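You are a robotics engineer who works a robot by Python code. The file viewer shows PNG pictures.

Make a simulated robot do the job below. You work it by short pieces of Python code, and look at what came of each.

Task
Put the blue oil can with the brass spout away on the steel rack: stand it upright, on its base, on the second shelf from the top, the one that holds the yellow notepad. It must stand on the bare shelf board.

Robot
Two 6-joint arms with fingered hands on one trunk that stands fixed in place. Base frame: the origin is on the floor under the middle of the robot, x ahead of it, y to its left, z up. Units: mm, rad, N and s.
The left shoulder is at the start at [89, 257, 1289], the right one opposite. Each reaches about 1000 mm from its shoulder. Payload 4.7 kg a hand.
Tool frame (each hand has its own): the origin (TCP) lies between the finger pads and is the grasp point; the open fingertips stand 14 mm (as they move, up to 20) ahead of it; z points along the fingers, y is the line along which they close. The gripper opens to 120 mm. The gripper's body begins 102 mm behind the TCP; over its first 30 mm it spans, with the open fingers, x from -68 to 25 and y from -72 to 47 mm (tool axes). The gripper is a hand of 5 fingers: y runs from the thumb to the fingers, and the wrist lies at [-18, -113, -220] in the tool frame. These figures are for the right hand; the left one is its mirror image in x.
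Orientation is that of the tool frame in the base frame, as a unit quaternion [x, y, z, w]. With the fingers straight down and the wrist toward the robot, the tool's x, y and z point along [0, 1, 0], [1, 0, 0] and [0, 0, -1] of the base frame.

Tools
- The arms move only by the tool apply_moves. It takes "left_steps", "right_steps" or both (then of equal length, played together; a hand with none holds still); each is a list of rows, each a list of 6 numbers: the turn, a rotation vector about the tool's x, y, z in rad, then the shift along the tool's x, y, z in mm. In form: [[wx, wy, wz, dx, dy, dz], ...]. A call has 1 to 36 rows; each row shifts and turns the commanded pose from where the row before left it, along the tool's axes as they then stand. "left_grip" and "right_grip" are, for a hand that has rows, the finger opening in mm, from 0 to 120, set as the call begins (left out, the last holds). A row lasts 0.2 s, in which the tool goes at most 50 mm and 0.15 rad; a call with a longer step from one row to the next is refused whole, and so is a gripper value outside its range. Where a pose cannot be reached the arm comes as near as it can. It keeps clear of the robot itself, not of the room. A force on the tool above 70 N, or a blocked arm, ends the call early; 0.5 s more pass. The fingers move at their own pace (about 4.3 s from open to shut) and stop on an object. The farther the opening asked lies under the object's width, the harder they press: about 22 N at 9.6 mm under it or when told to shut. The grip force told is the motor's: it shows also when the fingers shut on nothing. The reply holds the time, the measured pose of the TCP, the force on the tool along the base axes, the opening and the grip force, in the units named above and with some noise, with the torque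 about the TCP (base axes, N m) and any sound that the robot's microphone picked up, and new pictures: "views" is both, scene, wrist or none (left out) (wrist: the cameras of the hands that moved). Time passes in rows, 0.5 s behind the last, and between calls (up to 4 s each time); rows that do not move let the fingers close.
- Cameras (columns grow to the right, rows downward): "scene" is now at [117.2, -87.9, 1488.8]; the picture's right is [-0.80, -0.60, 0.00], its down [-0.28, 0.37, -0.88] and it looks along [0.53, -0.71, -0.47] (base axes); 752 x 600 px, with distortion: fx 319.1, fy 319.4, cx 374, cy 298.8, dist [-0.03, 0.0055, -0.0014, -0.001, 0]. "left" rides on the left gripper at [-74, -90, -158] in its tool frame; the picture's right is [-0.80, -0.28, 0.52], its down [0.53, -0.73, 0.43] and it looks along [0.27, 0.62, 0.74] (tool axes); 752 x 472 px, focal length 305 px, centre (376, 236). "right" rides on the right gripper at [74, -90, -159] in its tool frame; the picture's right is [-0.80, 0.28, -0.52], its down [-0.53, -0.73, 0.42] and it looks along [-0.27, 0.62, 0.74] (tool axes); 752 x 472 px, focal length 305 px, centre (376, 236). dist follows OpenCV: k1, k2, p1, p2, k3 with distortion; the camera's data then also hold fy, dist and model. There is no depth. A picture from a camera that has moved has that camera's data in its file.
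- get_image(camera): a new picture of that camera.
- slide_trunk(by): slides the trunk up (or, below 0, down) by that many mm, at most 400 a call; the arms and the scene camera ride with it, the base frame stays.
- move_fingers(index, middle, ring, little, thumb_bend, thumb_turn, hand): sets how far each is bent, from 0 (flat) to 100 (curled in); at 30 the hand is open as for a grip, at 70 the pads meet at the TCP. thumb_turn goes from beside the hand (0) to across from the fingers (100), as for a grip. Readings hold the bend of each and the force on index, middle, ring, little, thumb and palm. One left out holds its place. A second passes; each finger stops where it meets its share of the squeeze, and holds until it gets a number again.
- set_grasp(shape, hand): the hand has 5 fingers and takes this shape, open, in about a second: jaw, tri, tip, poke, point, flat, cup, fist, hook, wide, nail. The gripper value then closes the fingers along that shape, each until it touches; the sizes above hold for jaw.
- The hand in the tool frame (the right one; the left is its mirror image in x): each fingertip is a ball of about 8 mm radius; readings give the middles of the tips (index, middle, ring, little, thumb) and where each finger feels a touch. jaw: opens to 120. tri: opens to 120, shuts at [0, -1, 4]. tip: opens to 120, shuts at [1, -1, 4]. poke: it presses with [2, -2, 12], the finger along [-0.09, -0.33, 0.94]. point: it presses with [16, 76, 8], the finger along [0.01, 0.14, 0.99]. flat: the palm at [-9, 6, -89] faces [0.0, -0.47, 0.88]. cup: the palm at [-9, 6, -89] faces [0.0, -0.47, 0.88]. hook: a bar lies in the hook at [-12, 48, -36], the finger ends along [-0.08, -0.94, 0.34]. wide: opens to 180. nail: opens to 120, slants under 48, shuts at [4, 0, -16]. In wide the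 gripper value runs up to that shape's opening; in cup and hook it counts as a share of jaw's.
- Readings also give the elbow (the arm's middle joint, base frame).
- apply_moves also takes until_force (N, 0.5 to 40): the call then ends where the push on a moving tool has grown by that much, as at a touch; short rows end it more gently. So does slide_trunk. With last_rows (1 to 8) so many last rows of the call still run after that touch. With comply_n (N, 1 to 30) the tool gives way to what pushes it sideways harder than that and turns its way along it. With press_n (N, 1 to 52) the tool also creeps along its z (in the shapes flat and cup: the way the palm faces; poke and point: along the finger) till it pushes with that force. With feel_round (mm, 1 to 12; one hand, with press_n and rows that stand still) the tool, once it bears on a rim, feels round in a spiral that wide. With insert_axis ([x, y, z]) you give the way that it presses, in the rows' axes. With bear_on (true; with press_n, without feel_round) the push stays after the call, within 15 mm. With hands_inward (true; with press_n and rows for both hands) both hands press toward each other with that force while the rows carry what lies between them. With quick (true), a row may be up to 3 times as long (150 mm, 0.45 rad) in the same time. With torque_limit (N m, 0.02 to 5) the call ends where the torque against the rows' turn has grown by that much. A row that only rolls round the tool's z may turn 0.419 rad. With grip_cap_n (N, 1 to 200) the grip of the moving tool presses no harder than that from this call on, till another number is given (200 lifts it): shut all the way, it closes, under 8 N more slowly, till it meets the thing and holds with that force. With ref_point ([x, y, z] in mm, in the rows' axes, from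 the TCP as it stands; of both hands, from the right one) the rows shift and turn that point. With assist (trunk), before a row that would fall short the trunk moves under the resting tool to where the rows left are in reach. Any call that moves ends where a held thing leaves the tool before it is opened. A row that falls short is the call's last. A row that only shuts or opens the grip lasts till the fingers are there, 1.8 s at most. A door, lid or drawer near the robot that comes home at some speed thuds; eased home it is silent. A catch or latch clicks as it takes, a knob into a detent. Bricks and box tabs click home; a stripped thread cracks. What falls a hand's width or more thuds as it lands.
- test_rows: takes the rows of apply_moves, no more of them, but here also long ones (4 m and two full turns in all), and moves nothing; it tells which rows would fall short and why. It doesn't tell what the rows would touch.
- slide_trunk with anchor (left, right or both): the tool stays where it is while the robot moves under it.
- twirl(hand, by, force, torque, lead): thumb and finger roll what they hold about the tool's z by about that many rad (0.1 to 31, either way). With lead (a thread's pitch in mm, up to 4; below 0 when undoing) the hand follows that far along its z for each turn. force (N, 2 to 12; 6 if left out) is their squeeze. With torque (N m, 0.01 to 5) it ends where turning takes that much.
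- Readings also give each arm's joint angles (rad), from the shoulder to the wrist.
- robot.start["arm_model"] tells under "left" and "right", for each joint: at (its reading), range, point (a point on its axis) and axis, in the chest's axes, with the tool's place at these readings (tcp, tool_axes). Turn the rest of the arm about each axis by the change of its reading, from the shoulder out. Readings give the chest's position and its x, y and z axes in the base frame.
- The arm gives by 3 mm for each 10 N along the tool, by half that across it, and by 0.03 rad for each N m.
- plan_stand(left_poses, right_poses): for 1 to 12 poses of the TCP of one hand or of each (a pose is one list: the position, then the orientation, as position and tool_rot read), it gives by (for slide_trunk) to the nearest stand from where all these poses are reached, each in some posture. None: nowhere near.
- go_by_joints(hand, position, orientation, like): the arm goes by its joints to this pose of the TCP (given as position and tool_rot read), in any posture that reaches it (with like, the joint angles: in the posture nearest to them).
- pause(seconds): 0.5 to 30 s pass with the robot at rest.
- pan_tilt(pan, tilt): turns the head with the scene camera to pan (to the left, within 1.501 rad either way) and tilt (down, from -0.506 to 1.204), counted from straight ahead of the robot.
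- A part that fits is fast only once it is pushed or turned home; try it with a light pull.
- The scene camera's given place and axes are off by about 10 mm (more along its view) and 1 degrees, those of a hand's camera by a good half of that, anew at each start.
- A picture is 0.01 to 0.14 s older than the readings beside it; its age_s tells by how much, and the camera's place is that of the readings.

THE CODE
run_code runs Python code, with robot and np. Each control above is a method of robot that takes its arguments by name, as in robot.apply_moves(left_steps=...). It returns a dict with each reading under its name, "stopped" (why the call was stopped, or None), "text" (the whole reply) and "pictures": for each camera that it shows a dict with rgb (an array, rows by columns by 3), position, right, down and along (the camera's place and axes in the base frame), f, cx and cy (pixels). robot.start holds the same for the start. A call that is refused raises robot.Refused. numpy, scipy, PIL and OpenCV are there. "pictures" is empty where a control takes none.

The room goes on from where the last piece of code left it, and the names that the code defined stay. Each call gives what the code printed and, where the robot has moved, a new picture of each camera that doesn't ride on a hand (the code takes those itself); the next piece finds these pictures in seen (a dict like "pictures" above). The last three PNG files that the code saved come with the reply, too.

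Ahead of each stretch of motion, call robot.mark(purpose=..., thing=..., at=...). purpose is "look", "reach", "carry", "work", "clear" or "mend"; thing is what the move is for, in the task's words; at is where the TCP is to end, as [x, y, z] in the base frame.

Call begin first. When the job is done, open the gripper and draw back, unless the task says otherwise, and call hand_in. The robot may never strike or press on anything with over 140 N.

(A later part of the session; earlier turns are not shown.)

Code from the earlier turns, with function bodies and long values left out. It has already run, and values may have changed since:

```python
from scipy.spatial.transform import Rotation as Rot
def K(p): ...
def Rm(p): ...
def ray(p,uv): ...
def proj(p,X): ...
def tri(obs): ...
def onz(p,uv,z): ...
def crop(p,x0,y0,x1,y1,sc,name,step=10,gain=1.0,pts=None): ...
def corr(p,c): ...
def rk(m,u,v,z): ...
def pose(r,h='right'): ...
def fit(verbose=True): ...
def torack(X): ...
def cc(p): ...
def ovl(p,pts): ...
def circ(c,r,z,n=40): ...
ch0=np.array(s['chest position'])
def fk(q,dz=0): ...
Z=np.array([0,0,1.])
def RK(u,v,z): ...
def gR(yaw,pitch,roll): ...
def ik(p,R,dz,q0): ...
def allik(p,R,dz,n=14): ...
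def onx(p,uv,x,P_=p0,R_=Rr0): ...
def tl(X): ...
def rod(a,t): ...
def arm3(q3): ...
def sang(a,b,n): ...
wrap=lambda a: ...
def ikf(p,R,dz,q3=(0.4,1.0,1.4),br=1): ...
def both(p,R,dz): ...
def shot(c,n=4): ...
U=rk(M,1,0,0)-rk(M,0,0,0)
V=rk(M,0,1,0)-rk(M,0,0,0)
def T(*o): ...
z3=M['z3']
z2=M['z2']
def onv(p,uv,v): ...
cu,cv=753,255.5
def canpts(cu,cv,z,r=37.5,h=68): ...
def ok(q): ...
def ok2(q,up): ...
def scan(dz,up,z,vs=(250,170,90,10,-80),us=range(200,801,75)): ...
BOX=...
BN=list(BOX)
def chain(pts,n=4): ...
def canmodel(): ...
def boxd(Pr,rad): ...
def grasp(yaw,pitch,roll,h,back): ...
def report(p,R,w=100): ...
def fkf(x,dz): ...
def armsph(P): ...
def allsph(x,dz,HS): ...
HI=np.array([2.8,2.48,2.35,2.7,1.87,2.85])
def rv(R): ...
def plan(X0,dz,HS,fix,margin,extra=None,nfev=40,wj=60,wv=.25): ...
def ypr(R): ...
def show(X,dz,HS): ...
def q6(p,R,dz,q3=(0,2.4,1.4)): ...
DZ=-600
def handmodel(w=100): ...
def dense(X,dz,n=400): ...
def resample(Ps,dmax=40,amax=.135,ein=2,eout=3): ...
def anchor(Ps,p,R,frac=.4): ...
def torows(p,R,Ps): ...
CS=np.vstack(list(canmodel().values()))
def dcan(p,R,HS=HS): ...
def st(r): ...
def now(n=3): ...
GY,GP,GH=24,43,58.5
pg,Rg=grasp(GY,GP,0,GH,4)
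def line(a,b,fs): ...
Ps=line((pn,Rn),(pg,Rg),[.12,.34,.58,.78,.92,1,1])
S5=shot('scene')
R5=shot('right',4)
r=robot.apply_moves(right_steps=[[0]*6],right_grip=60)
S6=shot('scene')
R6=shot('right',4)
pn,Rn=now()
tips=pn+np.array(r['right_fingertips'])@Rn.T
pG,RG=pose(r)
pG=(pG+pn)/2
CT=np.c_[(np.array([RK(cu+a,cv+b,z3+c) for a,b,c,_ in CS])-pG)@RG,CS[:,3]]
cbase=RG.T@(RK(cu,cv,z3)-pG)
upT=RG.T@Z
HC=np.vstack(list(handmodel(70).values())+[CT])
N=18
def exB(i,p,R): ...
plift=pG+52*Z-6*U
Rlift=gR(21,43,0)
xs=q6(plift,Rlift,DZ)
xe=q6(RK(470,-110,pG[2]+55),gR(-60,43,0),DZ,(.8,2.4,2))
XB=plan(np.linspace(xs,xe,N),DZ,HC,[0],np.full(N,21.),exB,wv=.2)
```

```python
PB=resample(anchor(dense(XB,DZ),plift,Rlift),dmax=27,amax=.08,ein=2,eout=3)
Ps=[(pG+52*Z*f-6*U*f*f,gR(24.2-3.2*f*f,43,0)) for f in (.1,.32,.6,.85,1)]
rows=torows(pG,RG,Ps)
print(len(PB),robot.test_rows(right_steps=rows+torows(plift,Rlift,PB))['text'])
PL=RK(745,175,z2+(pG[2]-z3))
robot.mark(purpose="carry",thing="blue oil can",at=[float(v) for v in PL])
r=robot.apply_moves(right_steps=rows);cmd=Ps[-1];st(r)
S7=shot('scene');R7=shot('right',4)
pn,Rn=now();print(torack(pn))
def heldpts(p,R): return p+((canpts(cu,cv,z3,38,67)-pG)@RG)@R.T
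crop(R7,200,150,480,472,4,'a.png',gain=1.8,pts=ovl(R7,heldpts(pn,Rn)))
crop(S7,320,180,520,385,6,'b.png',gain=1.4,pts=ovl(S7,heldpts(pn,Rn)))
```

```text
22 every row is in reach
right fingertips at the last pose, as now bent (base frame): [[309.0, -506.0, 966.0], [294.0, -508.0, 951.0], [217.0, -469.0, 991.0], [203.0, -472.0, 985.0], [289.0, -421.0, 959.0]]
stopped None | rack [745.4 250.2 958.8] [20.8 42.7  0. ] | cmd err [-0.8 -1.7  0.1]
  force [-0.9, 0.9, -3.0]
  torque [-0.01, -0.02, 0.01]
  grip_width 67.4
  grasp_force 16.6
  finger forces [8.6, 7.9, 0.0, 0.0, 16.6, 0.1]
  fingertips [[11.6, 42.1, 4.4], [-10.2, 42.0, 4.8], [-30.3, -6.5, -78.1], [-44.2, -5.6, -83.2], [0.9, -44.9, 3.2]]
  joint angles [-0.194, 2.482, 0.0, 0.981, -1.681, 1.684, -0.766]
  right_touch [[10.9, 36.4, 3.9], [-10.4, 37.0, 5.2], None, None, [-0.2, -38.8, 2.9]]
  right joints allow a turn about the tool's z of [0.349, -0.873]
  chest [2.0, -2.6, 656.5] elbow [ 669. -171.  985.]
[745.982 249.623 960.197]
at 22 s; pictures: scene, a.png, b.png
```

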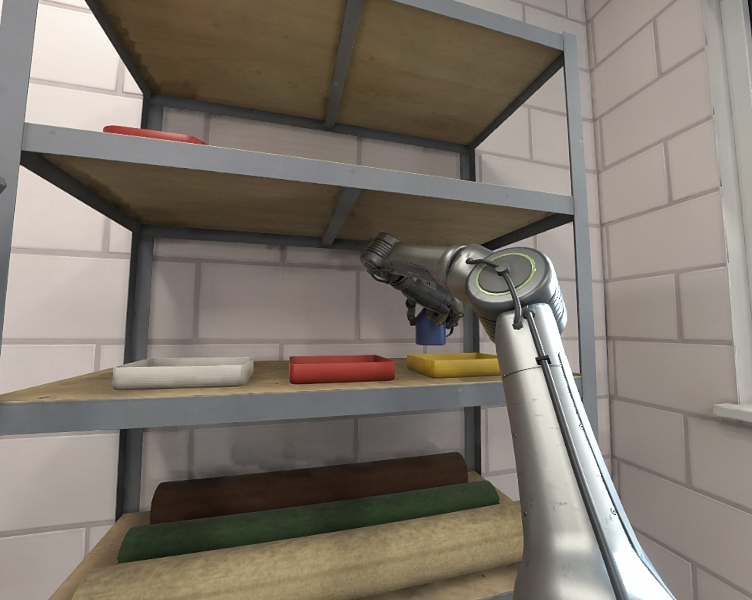

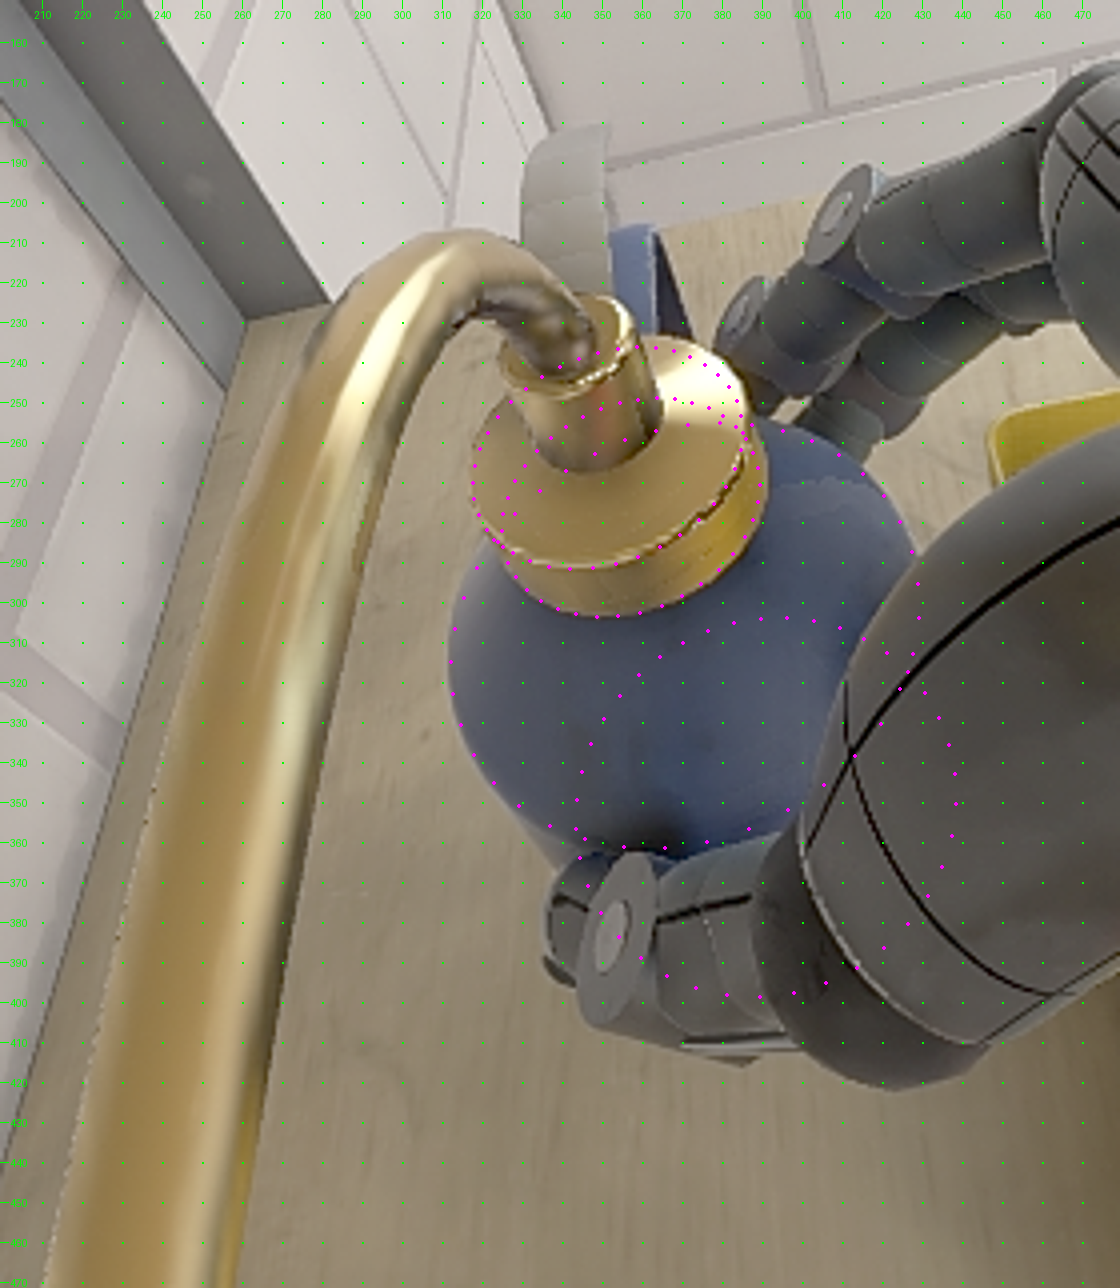

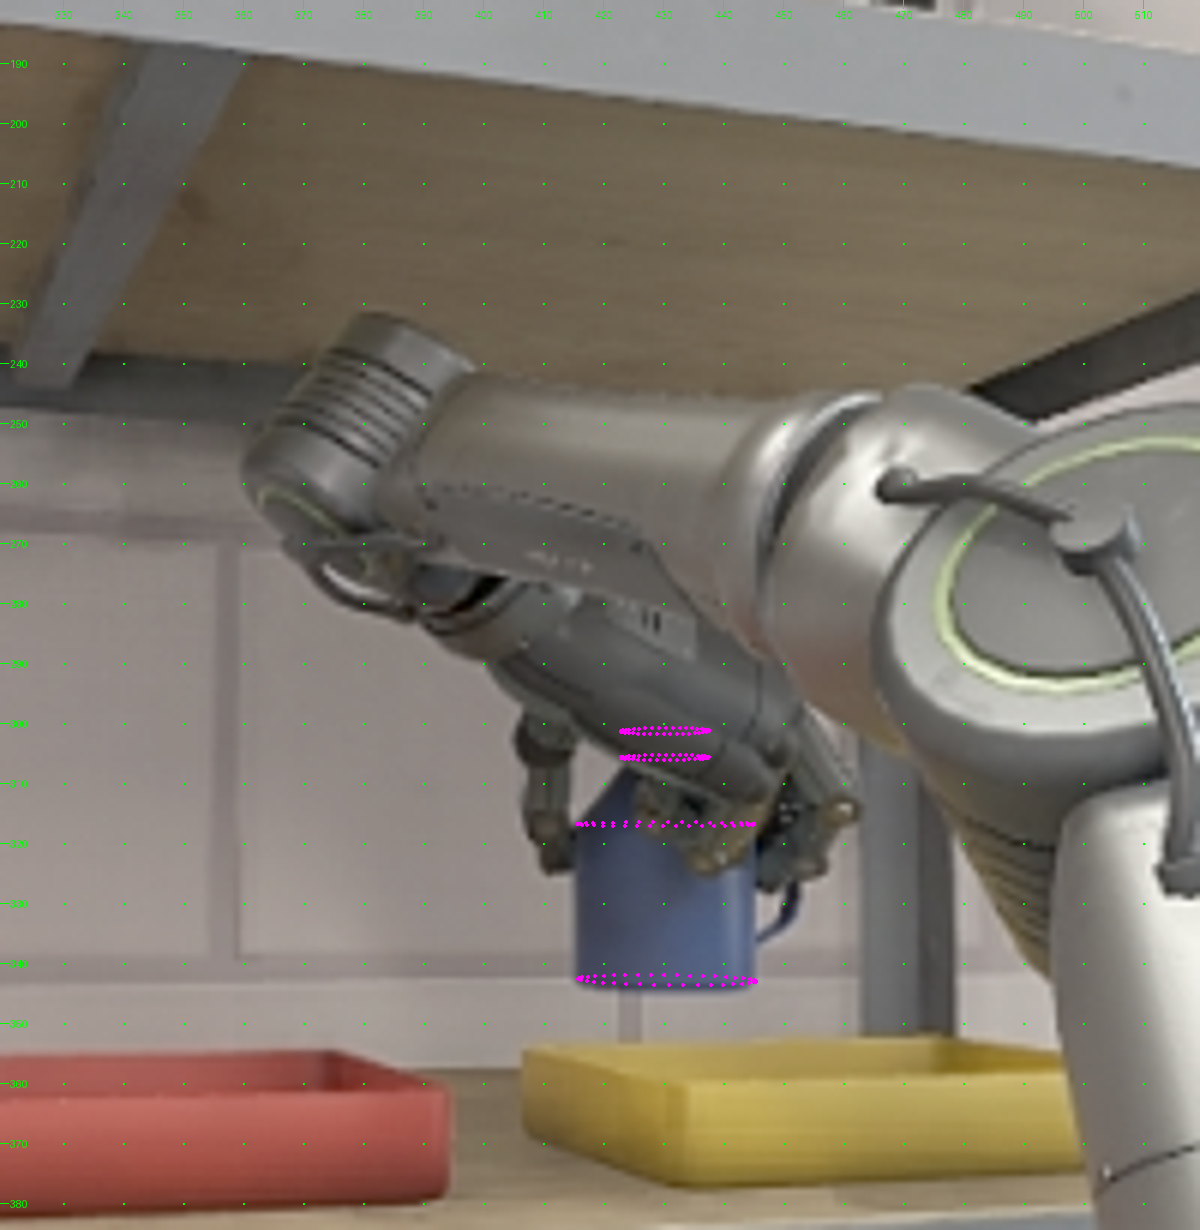

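```python
r=robot.apply_moves(right_steps=torows(plift,Rlift,PB));cmd=PB[-1];st(r)
S8=shot('scene');R8=shot('right',4)
pn,Rn=now();print(torack(pn))
Pr=torack(pn+HC[:,:3]@Rn.T);print('max v',(Pr[:,1]+HC[:,3]).max())
crop(R8,0,0,752,472,2,'a.png',gain=1.2,step=50,pts=ovl(R8,heldpts(pn,Rn)))
```

```text
stopped None | rack [ 517.6 -111.8  960.7] [-53.5  42.6   0.1] | cmd err [-0.5 -0.9 -0.4]
  force [-0.2, -0.2, -2.9]
  torque [-0.03, 0.03, 0.0]
  grip_width 67.3
  grasp_force 17.8
  finger forces [8.4, 8.4, 0.0, 0.1, 16.9, 0.0]
  fingertips [[11.6, 42.1, 4.4], [-10.2, 42.0, 4.8], [-30.3, -6.5, -78.1], [-44.2, -5.6, -83.2], [-0.3, -44.2, 2.8]]
  joint angles [1.049, 2.52, 0.0, 2.08, -1.189, 1.639, -1.047]
  right_touch [[9.8, 36.3, 4.5], [-10.3, 37.0, 5.4], None, None, [0.1, -38.7, 3.0]]
  right joints allow a turn about the tool's z of [0.0, -0.524]
  chest [2.5, -2.0, 657.2] elbow [ 860. -351.  920.]
[ 518.555 -111.233  961.085]
max v -40.10804197548609
at 26 s; pictures: scene, a.png
```

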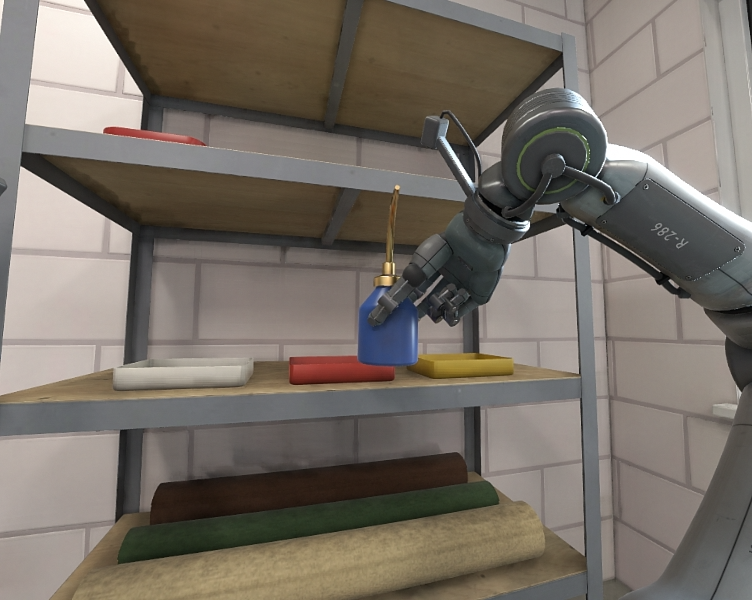

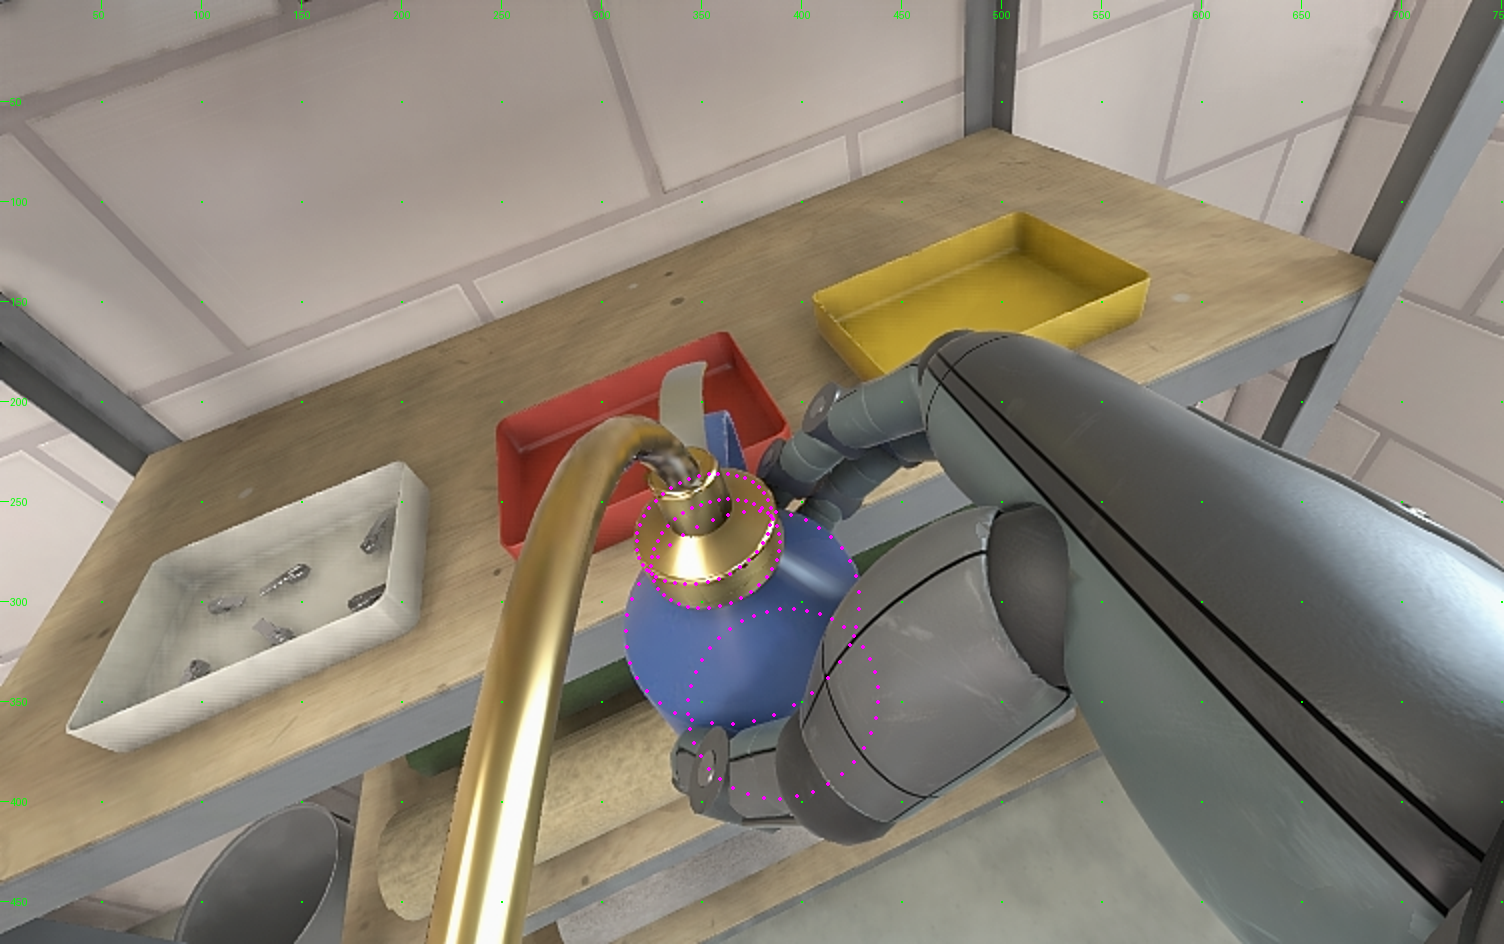

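```python
zp=z2+(pG[2]-z3)
for sl in (350,335):
  for u,v in ((690,200),(700,230),(720,200),(720,240),(750,250)):
    o=[]
    for yaw in (5,10,15,20,25):
        a=ikf(RK(u,v,zp),gR(yaw,43,0),DZ+sl,(0,2.4,1.4))
        o.append(None if a is None else (yaw,float(a[0][1].round(2)),float(a[0][5].round(2)),int(torack(a[2])[1])))
    print(sl,u,v,o)
crop(S8,340,170,500,380,6,'a.png',gain=1.2,pts=ovl(S8,np.vstack([heldpts(pn,Rn),pn+CT[15:,:3]@Rn.T])))
```

```text
350 690 200 [(5, 2.31, 1.82, -195), (10, 2.37, 1.81, -198), (15, 2.43, 1.81, -197), (20, 2.47, 1.82, -194), (25, 2.51, 1.84, -188)]
350 700 230 [(5, 2.34, 1.71, -188), (10, 2.39, 1.71, -188), (15, 2.44, 1.72, -185), (20, 2.49, 1.74, -180), (25, 2.53, 1.76, -172)]
350 720 200 [(5, 2.21, 1.9, -179), (10, 2.28, 1.88, -187), (15, 2.35, 1.87, -190), (20, 2.4, 1.86, -190), (25, 2.44, 1.87, -186)]
350 720 240 [(5, 2.3, 1.7, -181), (10, 2.36, 1.7, -182), (15, 2.41, 1.71, -179), (20, 2.46, 1.72, -173), (25, 2.5, 1.74, -165)]
350 750 250 [(5, 2.25, 1.7, -173), (10, 2.31, 1.69, -174), (15, 2.36, 1.69, -172), (20, 2.41, 1.7, -167), (25, 2.46, 1.71, -158)]
335 690 200 [(5, 2.36, 1.78, -202), (10, 2.41, 1.79, -203), (15, 2.46, 1.8, -201), (20, 2.5, 1.81, -197), (25, 2.53, 1.83, -190)]
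335 700 230 [(5, 2.37, 1.68, -193), (10, 2.42, 1.69, -192), (15, 2.47, 1.71, -188), (20, 2.51, 1.73, -181), (25, 2.55, 1.75, -172)]
335 720 200 [(5, 2.27, 1.85, -190), (10, 2.33, 1.84, -195), (15, 2.38, 1.84, -196), (20, 2.43, 1.84, -193), (25, 2.47, 1.86, -188)]
335 720 240 [(5, 2.34, 1.67, -187), (10, 2.39, 1.68, -185), (15, 2.44, 1.69, -181), (20, 2.48, 1.71, -175), (25, 2.52, 1.73, -166)]
335 750 250 [(5, 2.3, 1.66, -179), (10, 2.35, 1.66, -178), (15, 2.4, 1.67, -174), (20, 2.44, 1.68, -168), (25, 2.48, 1.7, -158)]
at 26 s; pictures: a.png
```

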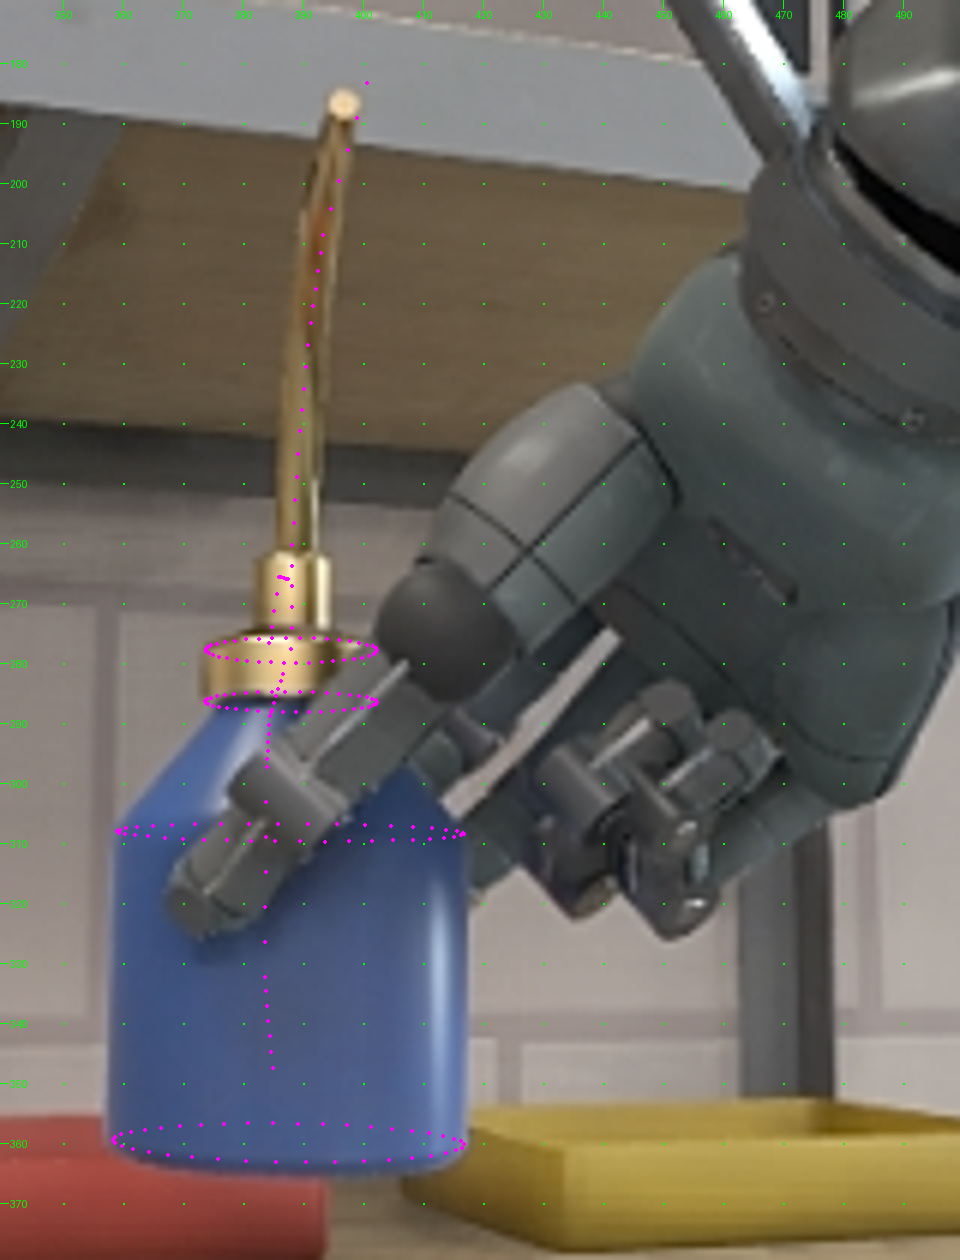

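```python
PU,PV,PY=715,205,14
PL=RK(PU,PV,zp);RL=gR(PY,43.2,0)
robot.mark(purpose="carry",thing="blue oil can",at=[float(v) for v in PL])
r=robot.slide_trunk(by=350);cmd=(cmd[0]+350*Z,cmd[1]);st(r)
S9=shot('scene');R9=shot('right',4)
pn,Rn=now();print(torack(pn))
DZ2=r['chest position'][2]-ch0[2];print(DZ2)
N=18
def exC(i,p,R):
    u=R@upT;return [400*u[0],400*u[1]]
xs=q6(pn,Rn,DZ2,(1,2.5,2.08));xe=q6(PL+22*Z,RL,DZ2)
mg=np.full(N,26.);mg[-2:]=22
XC=plan(np.linspace(xs,xe,N),DZ2,HC,[0,N-1],mg,exC,wv=.2)
show(XC,DZ2,HC)
crop(R9,0,0,752,472,2,'a.png',gain=1.2,step=50,pts=ovl(R9,np.vstack([circ(PL,38,z2),[RK(u,2,z2) for u in range(400,980,20)]])))
```

```text
stopped None | rack [ 518.2 -110.3 1309.6] [-53.5  42.7   0. ] | cmd err [ 0.2  0.6 -1.5]
  force [-0.4, 0.6, -3.6]
  torque [0.01, 0.01, 0.0]
  grip_width 68.6
  grasp_force 17.5
  finger forces [8.4, 8.0, 0.0, 0.1, 16.4, 0.1]
  fingertips [[11.6, 42.1, 4.4], [-10.2, 42.0, 4.8], [-30.3, -6.5, -78.1], [-44.2, -5.6, -83.2], [0.4, -44.7, 4.3]]
  joint angles [1.049, 2.525, 0.0, 2.08, -1.183, 1.635, -1.047]
  right_touch [[10.0, 36.3, 3.7], [-9.9, 35.5, 5.3], None, None, [-1.3, -39.2, 3.3]]
  chest [2.6, -1.8, 1005.8] elbow [ 861. -350. 1265.]
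[ 518.246 -112.703 1309.699]
-251.70000000000005
[ 518. -113. 1310.] [-54.  43.   0.] [ 1.05  2.5   2.08 -1.2   1.65 -1.04] hand s2 73 arm s1 276 elb [ 861. -343. 1265.]
[ 527.  -92. 1312.] [-49.  43.   0.] [ 1.01  2.49  2.06 -1.26  1.69 -1.01] hand s2 62 arm s1 260 elb [ 856. -334. 1270.]
[ 536.  -72. 1314.] [-45.  43.   0.] [ 0.97  2.47  2.04 -1.32  1.72 -0.98] hand s2 48 arm s1 244 elb [ 850. -325. 1275.]
[ 546.  -52. 1316.] [-41.  43.   0.] [ 0.93  2.46  2.02 -1.37  1.75 -0.95] hand s2 39 arm s1 226 elb [ 845. -316. 1280.]
[ 555.  -32. 1318.] [-37.  43.   0.] [ 0.89  2.45  1.99 -1.43  1.78 -0.92] hand s2 38 arm s1 208 elb [ 838. -307. 1284.]
[ 565.  -11. 1319.] [-32.  43.   0.] [ 0.84  2.43  1.96 -1.48  1.81 -0.9 ] hand s2 39 arm s1 190 elb [ 832. -298. 1288.]
[ 575.    8. 1321.] [-28.  43.   0.] [ 0.79  2.42  1.93 -1.53  1.83 -0.88] hand pad 33 arm s1 170 elb [ 825. -290. 1293.]
[ 585.   28. 1322.] [-24.  43.   0.] [ 0.74  2.41  1.89 -1.58  1.84 -0.85] hand pad 30 arm s1 151 elb [ 818. -282. 1297.]
[ 596.   48. 1322.] [-20.  43.   0.] [ 0.68  2.41  1.85 -1.62  1.86 -0.83] hand pad 30 arm s1 131 elb [ 810. -274. 1301.]
[ 607.   67. 1322.] [-16.  43.   0.] [ 0.62  2.4   1.8  -1.66  1.86 -0.81] hand pad 30 arm s1 112 elb [ 802. -266. 1305.]
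[ 618.   86. 1322.] [-12.  43.   0.] [ 0.57  2.4   1.75 -1.7   1.87 -0.8 ] hand pad 30 arm s1 94 elb [ 794. -258. 1309.]
[ 631.  104. 1320.] [-8. 43.  0.] [ 0.5   2.4   1.7  -1.73  1.87 -0.78] hand pad 28 arm s1 78 elb [ 785. -251. 1312.]
[ 644.  122. 1319.] [-4. 43.  0.] [ 0.44  2.4   1.64 -1.75  1.87 -0.76] hand pad 27 arm s1 65 elb [ 776. -243. 1316.]
[ 657.  139. 1316.] [-1. 43.  0.] [ 0.38  2.4   1.58 -1.77  1.86 -0.75] hand pad 26 arm s1 57 elb [ 767. -235. 1318.]
[ 671.  156. 1313.] [ 3. 43.  0.] [ 0.31  2.4   1.52 -1.79  1.85 -0.73] hand pad 31 arm s1 54 elb [ 757. -226. 1321.]
[ 685.  173. 1310.] [ 7. 43.  0.] [ 0.24  2.4   1.45 -1.8   1.84 -0.72] hand s2 30 arm s1 57 elb [ 747. -218. 1323.]
[ 700.  189. 1306.] [11. 43.  0.] [ 0.16  2.41  1.38 -1.8   1.82 -0.71] hand s2 26 arm s1 61 elb [ 735. -208. 1325.]
[ 715.  205. 1302.] [14. 43. -0.] [ 0.08  2.41  1.29 -1.79  1.8  -0.7 ] hand s2 22 arm s1 64 elb [ 722. -199. 1327.]
at 31 s; pictures: scene, a.png
```

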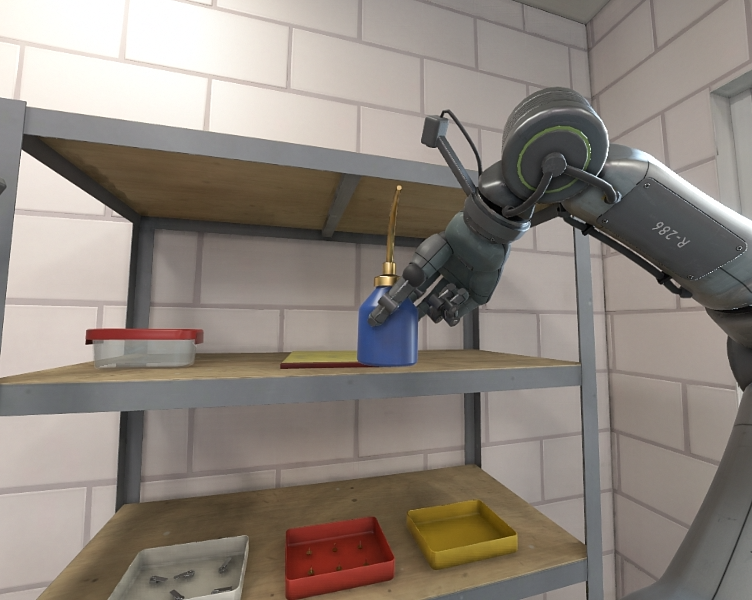

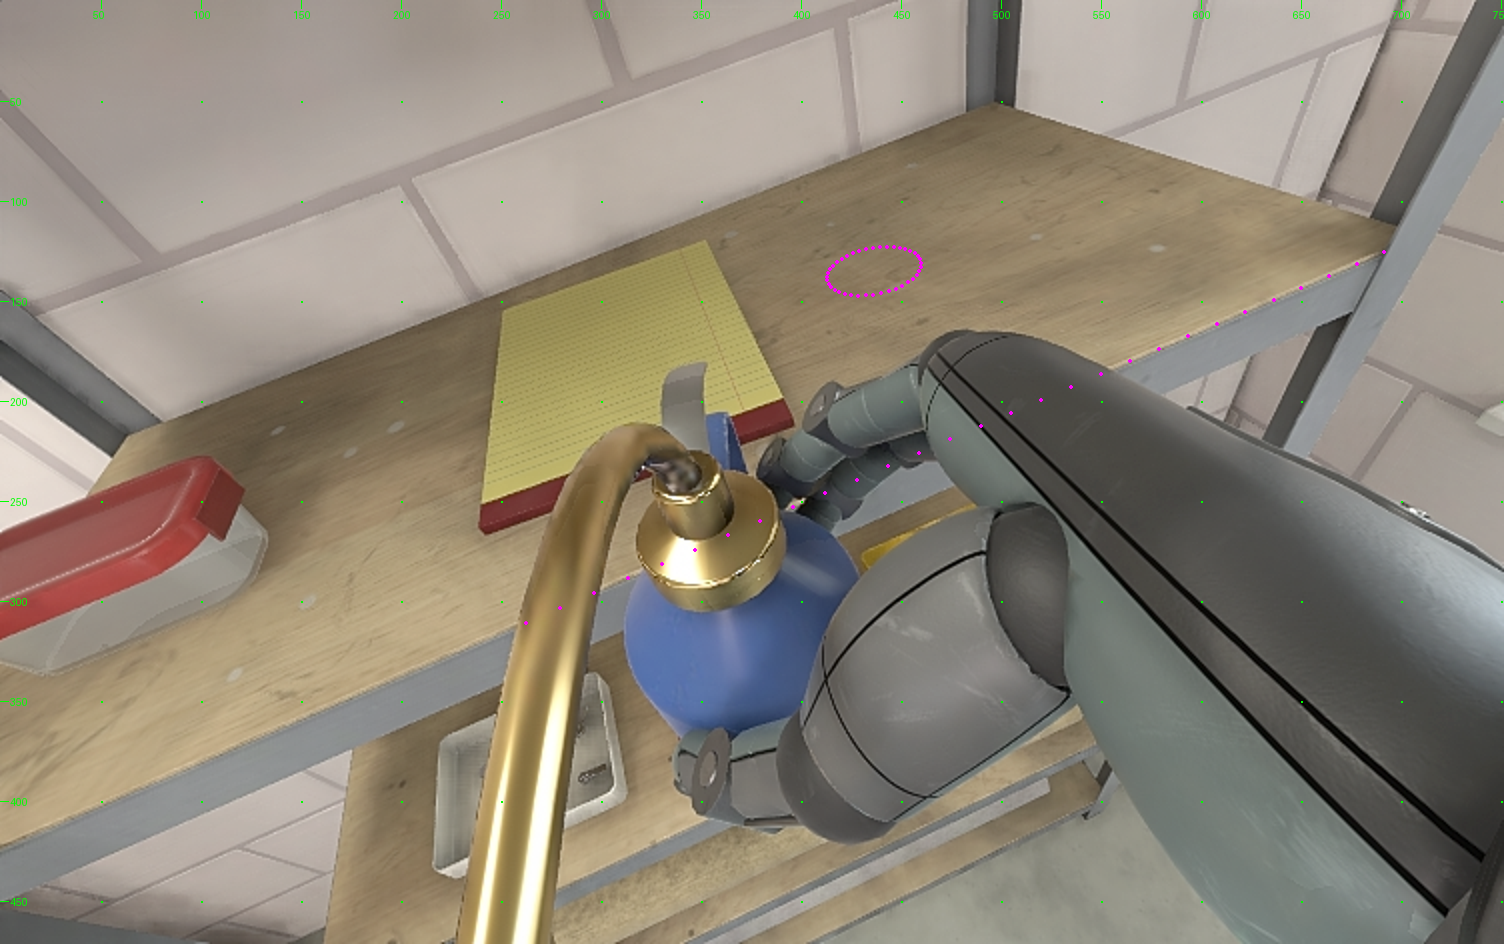

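```python
pc,Rc=pose(r);pc=(pc+pn)/2
RL=gR(PY,43.9,0)
D=anchor(dense(XC,DZ2),pc,Rc);n=len(D)
D2=[]
for i,(a,B) in enumerate(D):
    w=max(0,(i/(n-1)-.78)/.22)**2
    D2.append((a+w*(PL+10*Z-D[-1][0]),Rot.from_rotvec(w*rv(RL@D[-1][1].T)).as_matrix()@B))
PC=resample(D2,dmax=27,amax=.085,ein=2,eout=3)
rows=torows(pc,Rc,PC)
t=robot.test_rows(right_steps=rows+torows(*PC[-1],[(PL-8*Z,RL)]))['text'];print(len(rows),t)
assert t.startswith('every row')
r=robot.apply_moves(right_steps=rows);cmd=PC[-1];st(r)
assert r['stopped'] is None
Ps=[(cmd[0]-k*3*Z,cmd[1]) for k in range(1,7)]
r=robot.apply_moves(right_steps=torows(*cmd,Ps),until_force=3.0);cmd=(PL,RL);st(r)
S10=shot('scene');R10=shot('right',4)
pn,Rn=now();print(torack(pn))
crop(R10,200,150,480,472,4,'a.png',gain=1.8,pts=ovl(R10,heldpts(pn,Rn)))
crop(S10,370,270,490,385,10,'b.png',gain=1.4,pts=ovl(S10,heldpts(pn,Rn)[:40:4]))
```

```text
17 every row is in reach
right fingertips at the last pose, as now bent (base frame): [[347.0, -860.0, 1278.0], [339.0, -847.0, 1264.0], [341.0, -760.0, 1306.0], [335.0, -747.0, 1300.0], [417.0, -808.0, 1271.0]]
stopped None | rack [ 714.2  204.1 1292.4] [14.2 44.1  0.1] | cmd err [-0.8 -0.9  2.5]
  force [0.4, -0.5, -4.3]
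  torque [0.02, 0.02, 0.02]
  grip_width 68.8
  grasp_force 19.8
  finger forces [8.6, 7.9, 0.0, 0.0, 16.5, 0.0]
  fingertips [[10.3, 41.8, 4.7], [-11.4, 41.8, 4.2], [-30.3, -6.5, -78.1], [-44.2, -5.6, -83.2], [0.4, -44.7, 4.3]]
  joint angles [0.112, 2.396, 0.0, 1.328, -1.803, 1.831, -0.693]
  right_touch [[9.3, 36.7, 4.4], [-11.7, 36.2, 5.1], None, None, [0.2, -39.3, 2.8]]
  right joints allow a turn about the tool's z of [1.222, -0.524]
  chest [3.3, -3.7, 1006.3] elbow [ 731. -198. 1324.]
stopped stopped in row 6 (right hand): the force on the tool changed by as much as was asked; the commanded pose now lies on the row's line, as far along as the tool got | rack [ 714.8  204.  1281.2] [14.2 44.   0. ] | cmd err [-0.2 -1.   1.3]
  force [-0.7, 0.4, -2.7]
  torque [0.0, 0.02, 0.0]
  grip_width 68.0
  grasp_force 19.1
  finger forces [10.1, 8.7, 0.1, 0.1, 18.9, 0.0]
  fingertips [[10.2, 41.7, 4.9], [-10.9, 41.9, 4.6], [-30.3, -6.5, -78.1], [-44.2, -5.6, -83.2], [0.4, -44.7, 4.3]]
  joint angles [0.133, 2.372, 0.0, 1.363, -1.824, 1.848, -0.672]
  right_touch [[8.5, 36.6, 4.1], [-9.6, 36.7, 4.2], None, None, [-0.1, -39.0, 3.3]]
  right joints allow a turn about the tool's z of [1.396, -0.524]
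  stopped in row 6 (right hand) the force on the tool changed by as much as was asked; the commanded pose now lies on the row's line, as far along as the tool got
  chest [3.4, -3.7, 1006.2] elbow [ 735. -196. 1319.]
[ 715.68   205.132 1281.23 ]
at 37 s; pictures: scene, a.png, b.png
```

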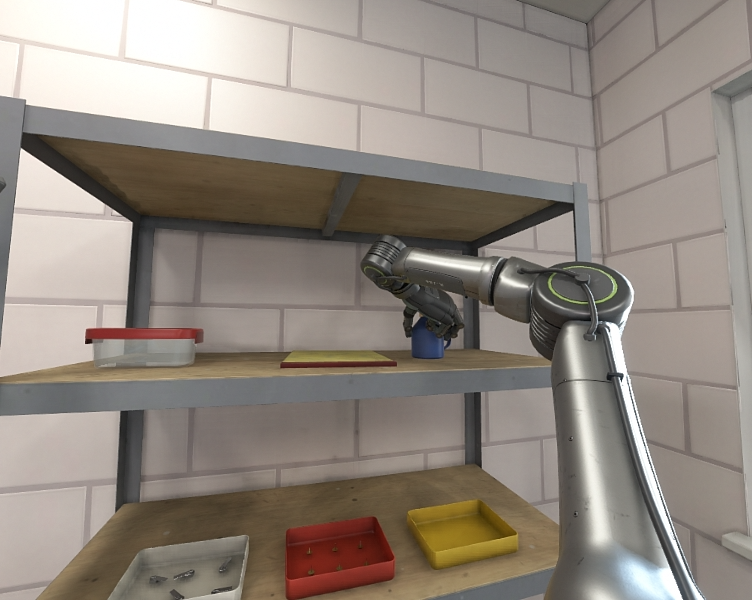

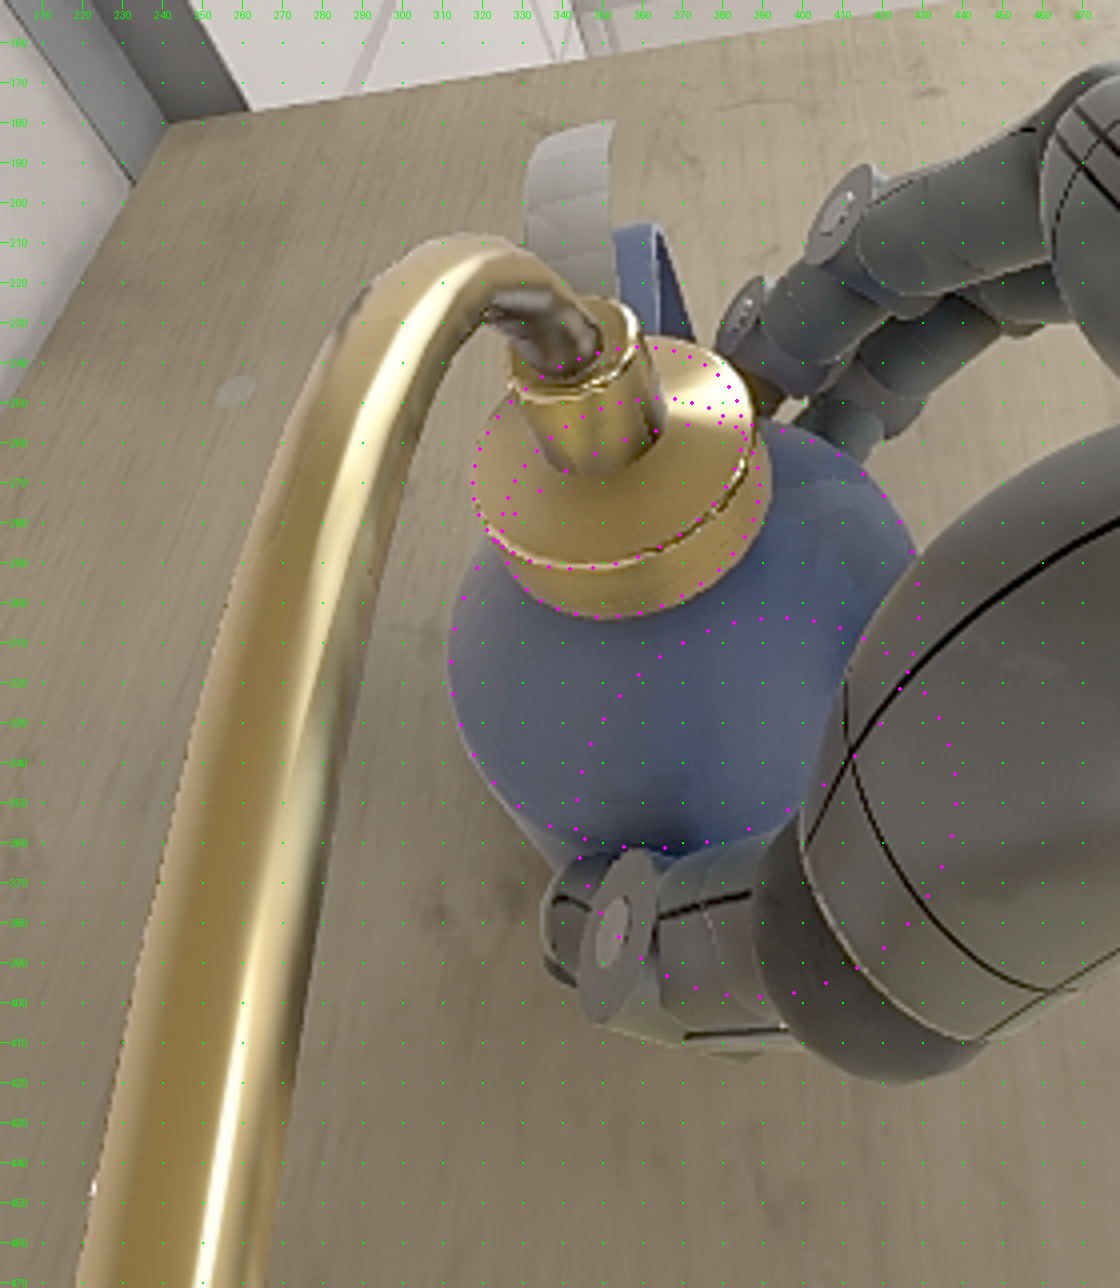

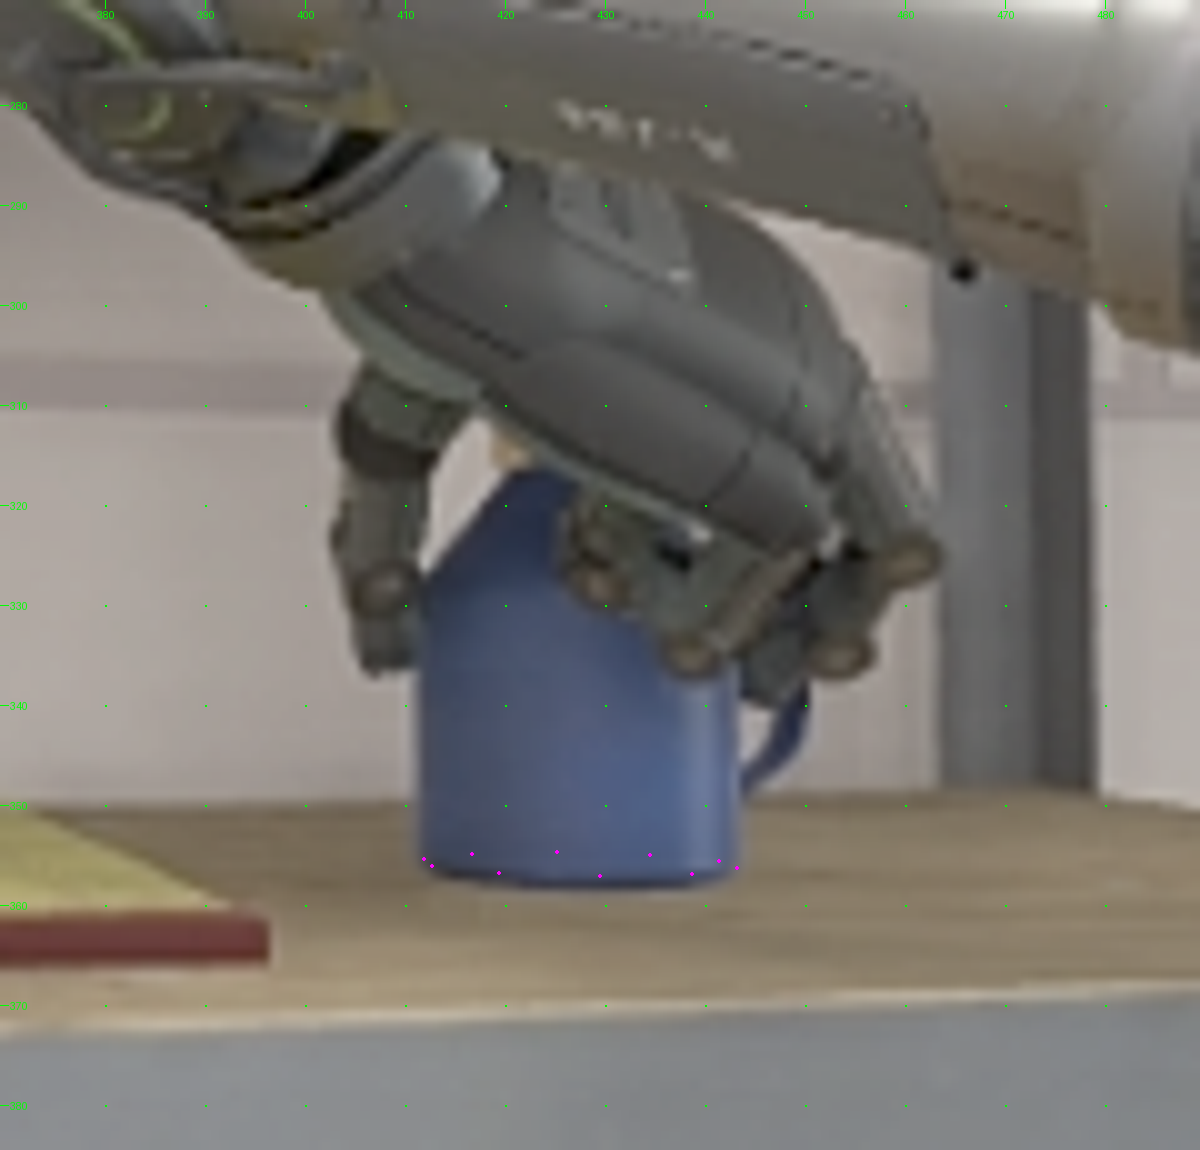

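```python
pP,RP=pose(r);pP=(pP+pn)/2
CW=np.c_[pP+CT[:,:3]@RP.T,CT[:,3]];cb=pP+RP@cbase;print('can base',torack(cb))
HS=np.vstack(list(handmodel(98).values()))
def dcanW(p,R):
    X=p+HS[:,:3]@R.T;return (np.linalg.norm(X[:,None]-CW[None,12:,:3],axis=2)-HS[:,3,None]-CW[None,12:,3]).min(1)
f=V*np.cos(np.radians(PY))+U*np.sin(np.radians(PY))
pr=pP-32*f+32*Z;Rr=gR(12,44,1)
print(q6(pP,RP,DZ2),q6(pr,Rr,DZ2),dcanW(pP,RP).min(),dcanW(pr,Rr).min())
N=14
def exD(i,p,R):
    d=dcanW(p,R);Pr=torack(p+HS[:,:3]@R.T);m=min(30,14+6*i)
    return [3*max(0,m-d[:26].min()),3*max(0,m-d[26:].min()),(3*max(0,(Pr[:,1]+HS[:,3]).max()+25) if i==N-1 else 0)]
HI[4]=1.9;HI[1]=2.48
XD=plan(np.linspace(q6(pr,Rr,DZ2),XC[1],N),DZ2,HS,[0],np.full(N,32.),exD,wv=.2)
show(XD,DZ2,HS)
XD2=np.vstack([q6(pP,RP,DZ2),q6(*line((pP,RP),(pr,Rr),[.5])[0],DZ2),XD])
PD=resample(anchor(dense(XD2,DZ2),pP,RP),dmax=30,amax=.1,ein=3,eout=2)
print([round(dcanW(*a).min()) for a in PD]);print([round(boxd(torack(a+HS[:,:3]@B.T),HS[:,3]).min()) for a,B in PD])
print(robot.test_rows(right_steps=torows(pP,RP,PD))['text'])
```

```text
can base [ 715.042  207.301 1224.215]
[ 0.106  2.373  1.347 -1.816  1.83  -0.671] [ 0.189  2.41   1.381 -1.811  1.877 -0.731] 4.007714133002668 23.09455255791498
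[ 708.  173. 1313.] [12. 44.  1.] [ 0.19  2.41  1.38 -1.81  1.88 -0.73] hand s1 38 arm s1 53 elb [ 738. -213. 1326.]
[ 690.  156. 1315.] [ 8. 45.  1.] [ 0.25  2.42  1.45 -1.79  1.89 -0.75] hand s1 36 arm s1 49 elb [ 746. -224. 1327.]
[ 673.  139. 1316.] [ 4. 46.  2.] [ 0.31  2.42  1.52 -1.76  1.9  -0.78] hand s1 34 arm s1 47 elb [ 753. -234. 1328.]
[ 657.  122. 1317.] [-0. 47.  2.] [ 0.36  2.43  1.58 -1.73  1.9  -0.8 ] hand s1 33 arm s1 52 elb [ 760. -244. 1328.]
[ 642.  103. 1317.] [-4. 48.  2.] [ 0.42  2.44  1.64 -1.69  1.9  -0.82] hand s1 32 arm s1 63 elb [ 768. -254. 1328.]
[ 629.   85. 1317.] [-8. 48.  2.] [ 0.48  2.45  1.69 -1.65  1.9  -0.84] hand s1 32 arm s1 78 elb [ 776. -264. 1326.]
[ 618.   65. 1316.] [-12.  49.   2.] [ 0.53  2.45  1.74 -1.61  1.9  -0.85] hand s1 33 arm s1 95 elb [ 785. -273. 1323.]
[ 608.   45. 1316.] [-16.  49.   1.] [ 0.59  2.46  1.79 -1.57  1.9  -0.87] hand s1 43 arm s1 114 elb [ 794. -283. 1320.]
[ 599.   25. 1316.] [-20.  49.   1.] [ 0.65  2.47  1.83 -1.53  1.89 -0.89] hand s1 59 arm s1 134 elb [ 803. -292. 1315.]
[ 592.    4. 1315.] [-23.  49.   0.] [ 0.71  2.47  1.87 -1.48  1.89 -0.9 ] hand s2 71 arm s1 154 elb [ 812. -300. 1310.]
[ 585.  -16. 1314.] [-27.  48.  -1.] [ 0.78  2.47  1.9  -1.44  1.88 -0.91] hand s2 70 arm s1 175 elb [ 821. -308. 1303.]
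[ 580.  -36. 1313.] [-30.  48.  -1.] [ 0.84  2.48  1.94 -1.39  1.88 -0.92] hand s2 68 arm s1 196 elb [ 831. -315. 1295.]
[ 575.  -57. 1311.] [-33.  47.  -2.] [ 0.9   2.48  1.97 -1.35  1.87 -0.93] hand s2 70 arm s1 217 elb [ 840. -322. 1286.]
[ 571.  -77. 1309.] [-37.  46.  -3.] [ 0.97  2.48  2.   -1.3   1.86 -0.94] hand s2 75 arm s1 238 elb [ 850. -328. 1277.]
[8, 13, 22, 21, 29, 44, 65, 89, 114, 140, 166, 192, 210, 219]
[41, 53, 39, 36, 33, 32, 32, 34, 50, 72, 69, 69, 73, 75]
every row is in reach
right fingertips at the last pose, as now bent (base frame): [[283.0, -571.0, 1310.0], [269.0, -568.0, 1296.0], [204.0, -514.0, 1344.0], [190.0, -511.0, 1339.0], [288.0, -483.0, 1308.0]]
at 37 s; pictures: scene
```

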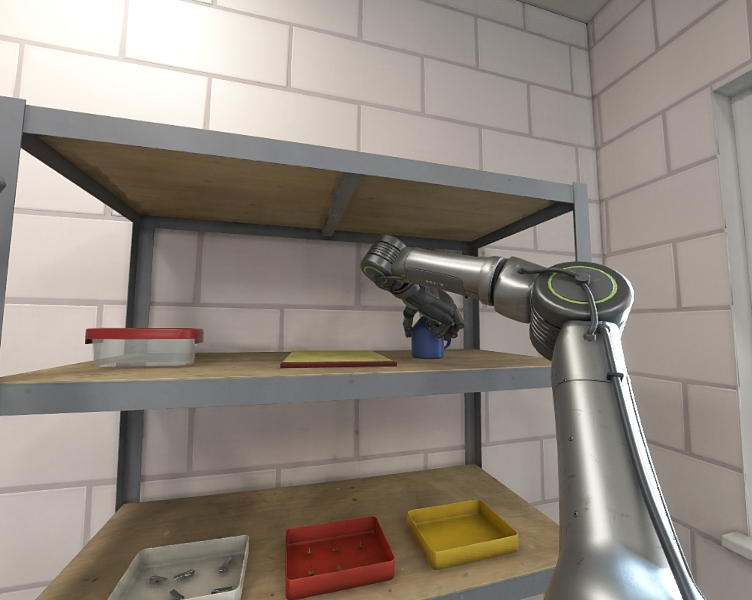

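```python
robot.mark(purpose="clear",thing="blue oil can",at=[float(v) for v in PD[-1][0]])
r=robot.apply_moves(right_steps=[[0]*6],right_grip=96);cmd=(pP,RP);st(r)
assert r['right_grip_width']>90 and max(r['right_finger forces'])<0.6
r=robot.apply_moves(right_steps=torows(pP,RP,PD));cmd=PD[-1];st(r)
S11=shot('scene');R11=shot('right',4)
cbr=torack(cb)
crop(R11,0,0,752,472,2,'a.png',gain=1.2,step=50,pts=ovl(R11,canpts(cbr[0],cbr[1],z2,38,67)[::2]))
crop(S11,340,260,490,385,9,'b.png',gain=1.4,pts=ovl(S11,canpts(cbr[0],cbr[1],z2,38,67)[::4]))
```

```text
stopped None | rack [ 715.5  204.1 1282.2] [14.2 44.   0. ] | cmd err [ 0.3 -0.4  1. ]
  force [0.1, -0.5, 1.0]
  torque [0.02, 0.01, 0.01]
  grip_width 97.1
  grasp_force 0.1
  finger forces [0.0, 0.0, 0.1, 0.1, 0.0, 0.0]
  fingertips [[10.2, 56.6, 4.9], [-9.6, 56.3, 5.4], [-29.8, -10.2, -66.9], [-42.7, -9.9, -74.6], [0.5, -58.3, 3.3]]
  joint angles [0.138, 2.368, 0.0, 1.368, -1.827, 1.852, -0.668]
  left_mean force [0.07, 0.08, -0.08]
  right_mean force [0.1, 0.07, -0.5]
  right joints allow a turn about the tool's z of [1.396, -0.524]
  chest [3.2, -3.3, 1006.3] elbow [ 741. -199. 1318.]
stopped None | rack [ 570.1  -78.9 1309.6] [-36.8  46.3  -2.8] | cmd err [-0.7 -2.1  0.1]
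  force [0.4, -0.7, -0.9]
  torque [-0.02, -0.01, -0.01]
  grip_width 97.4
  grasp_force 0.1
  finger forces [0.1, 0.0, 0.0, 0.1, 0.1, 0.1]
  fingertips [[10.2, 56.6, 4.9], [-9.6, 56.3, 5.4], [-30.2, -9.1, -65.8], [-42.7, -9.9, -74.6], [0.5, -58.3, 3.3]]
  joint angles [0.969, 2.499, 0.0, 2.002, -1.286, 1.859, -0.942]
  right joints allow a turn about the tool's z of [0.349, -0.524]
  chest [3.2, -2.4, 1006.4] elbow [ 847. -336. 1281.]
at 42 s; pictures: scene, a.png, b.png
```

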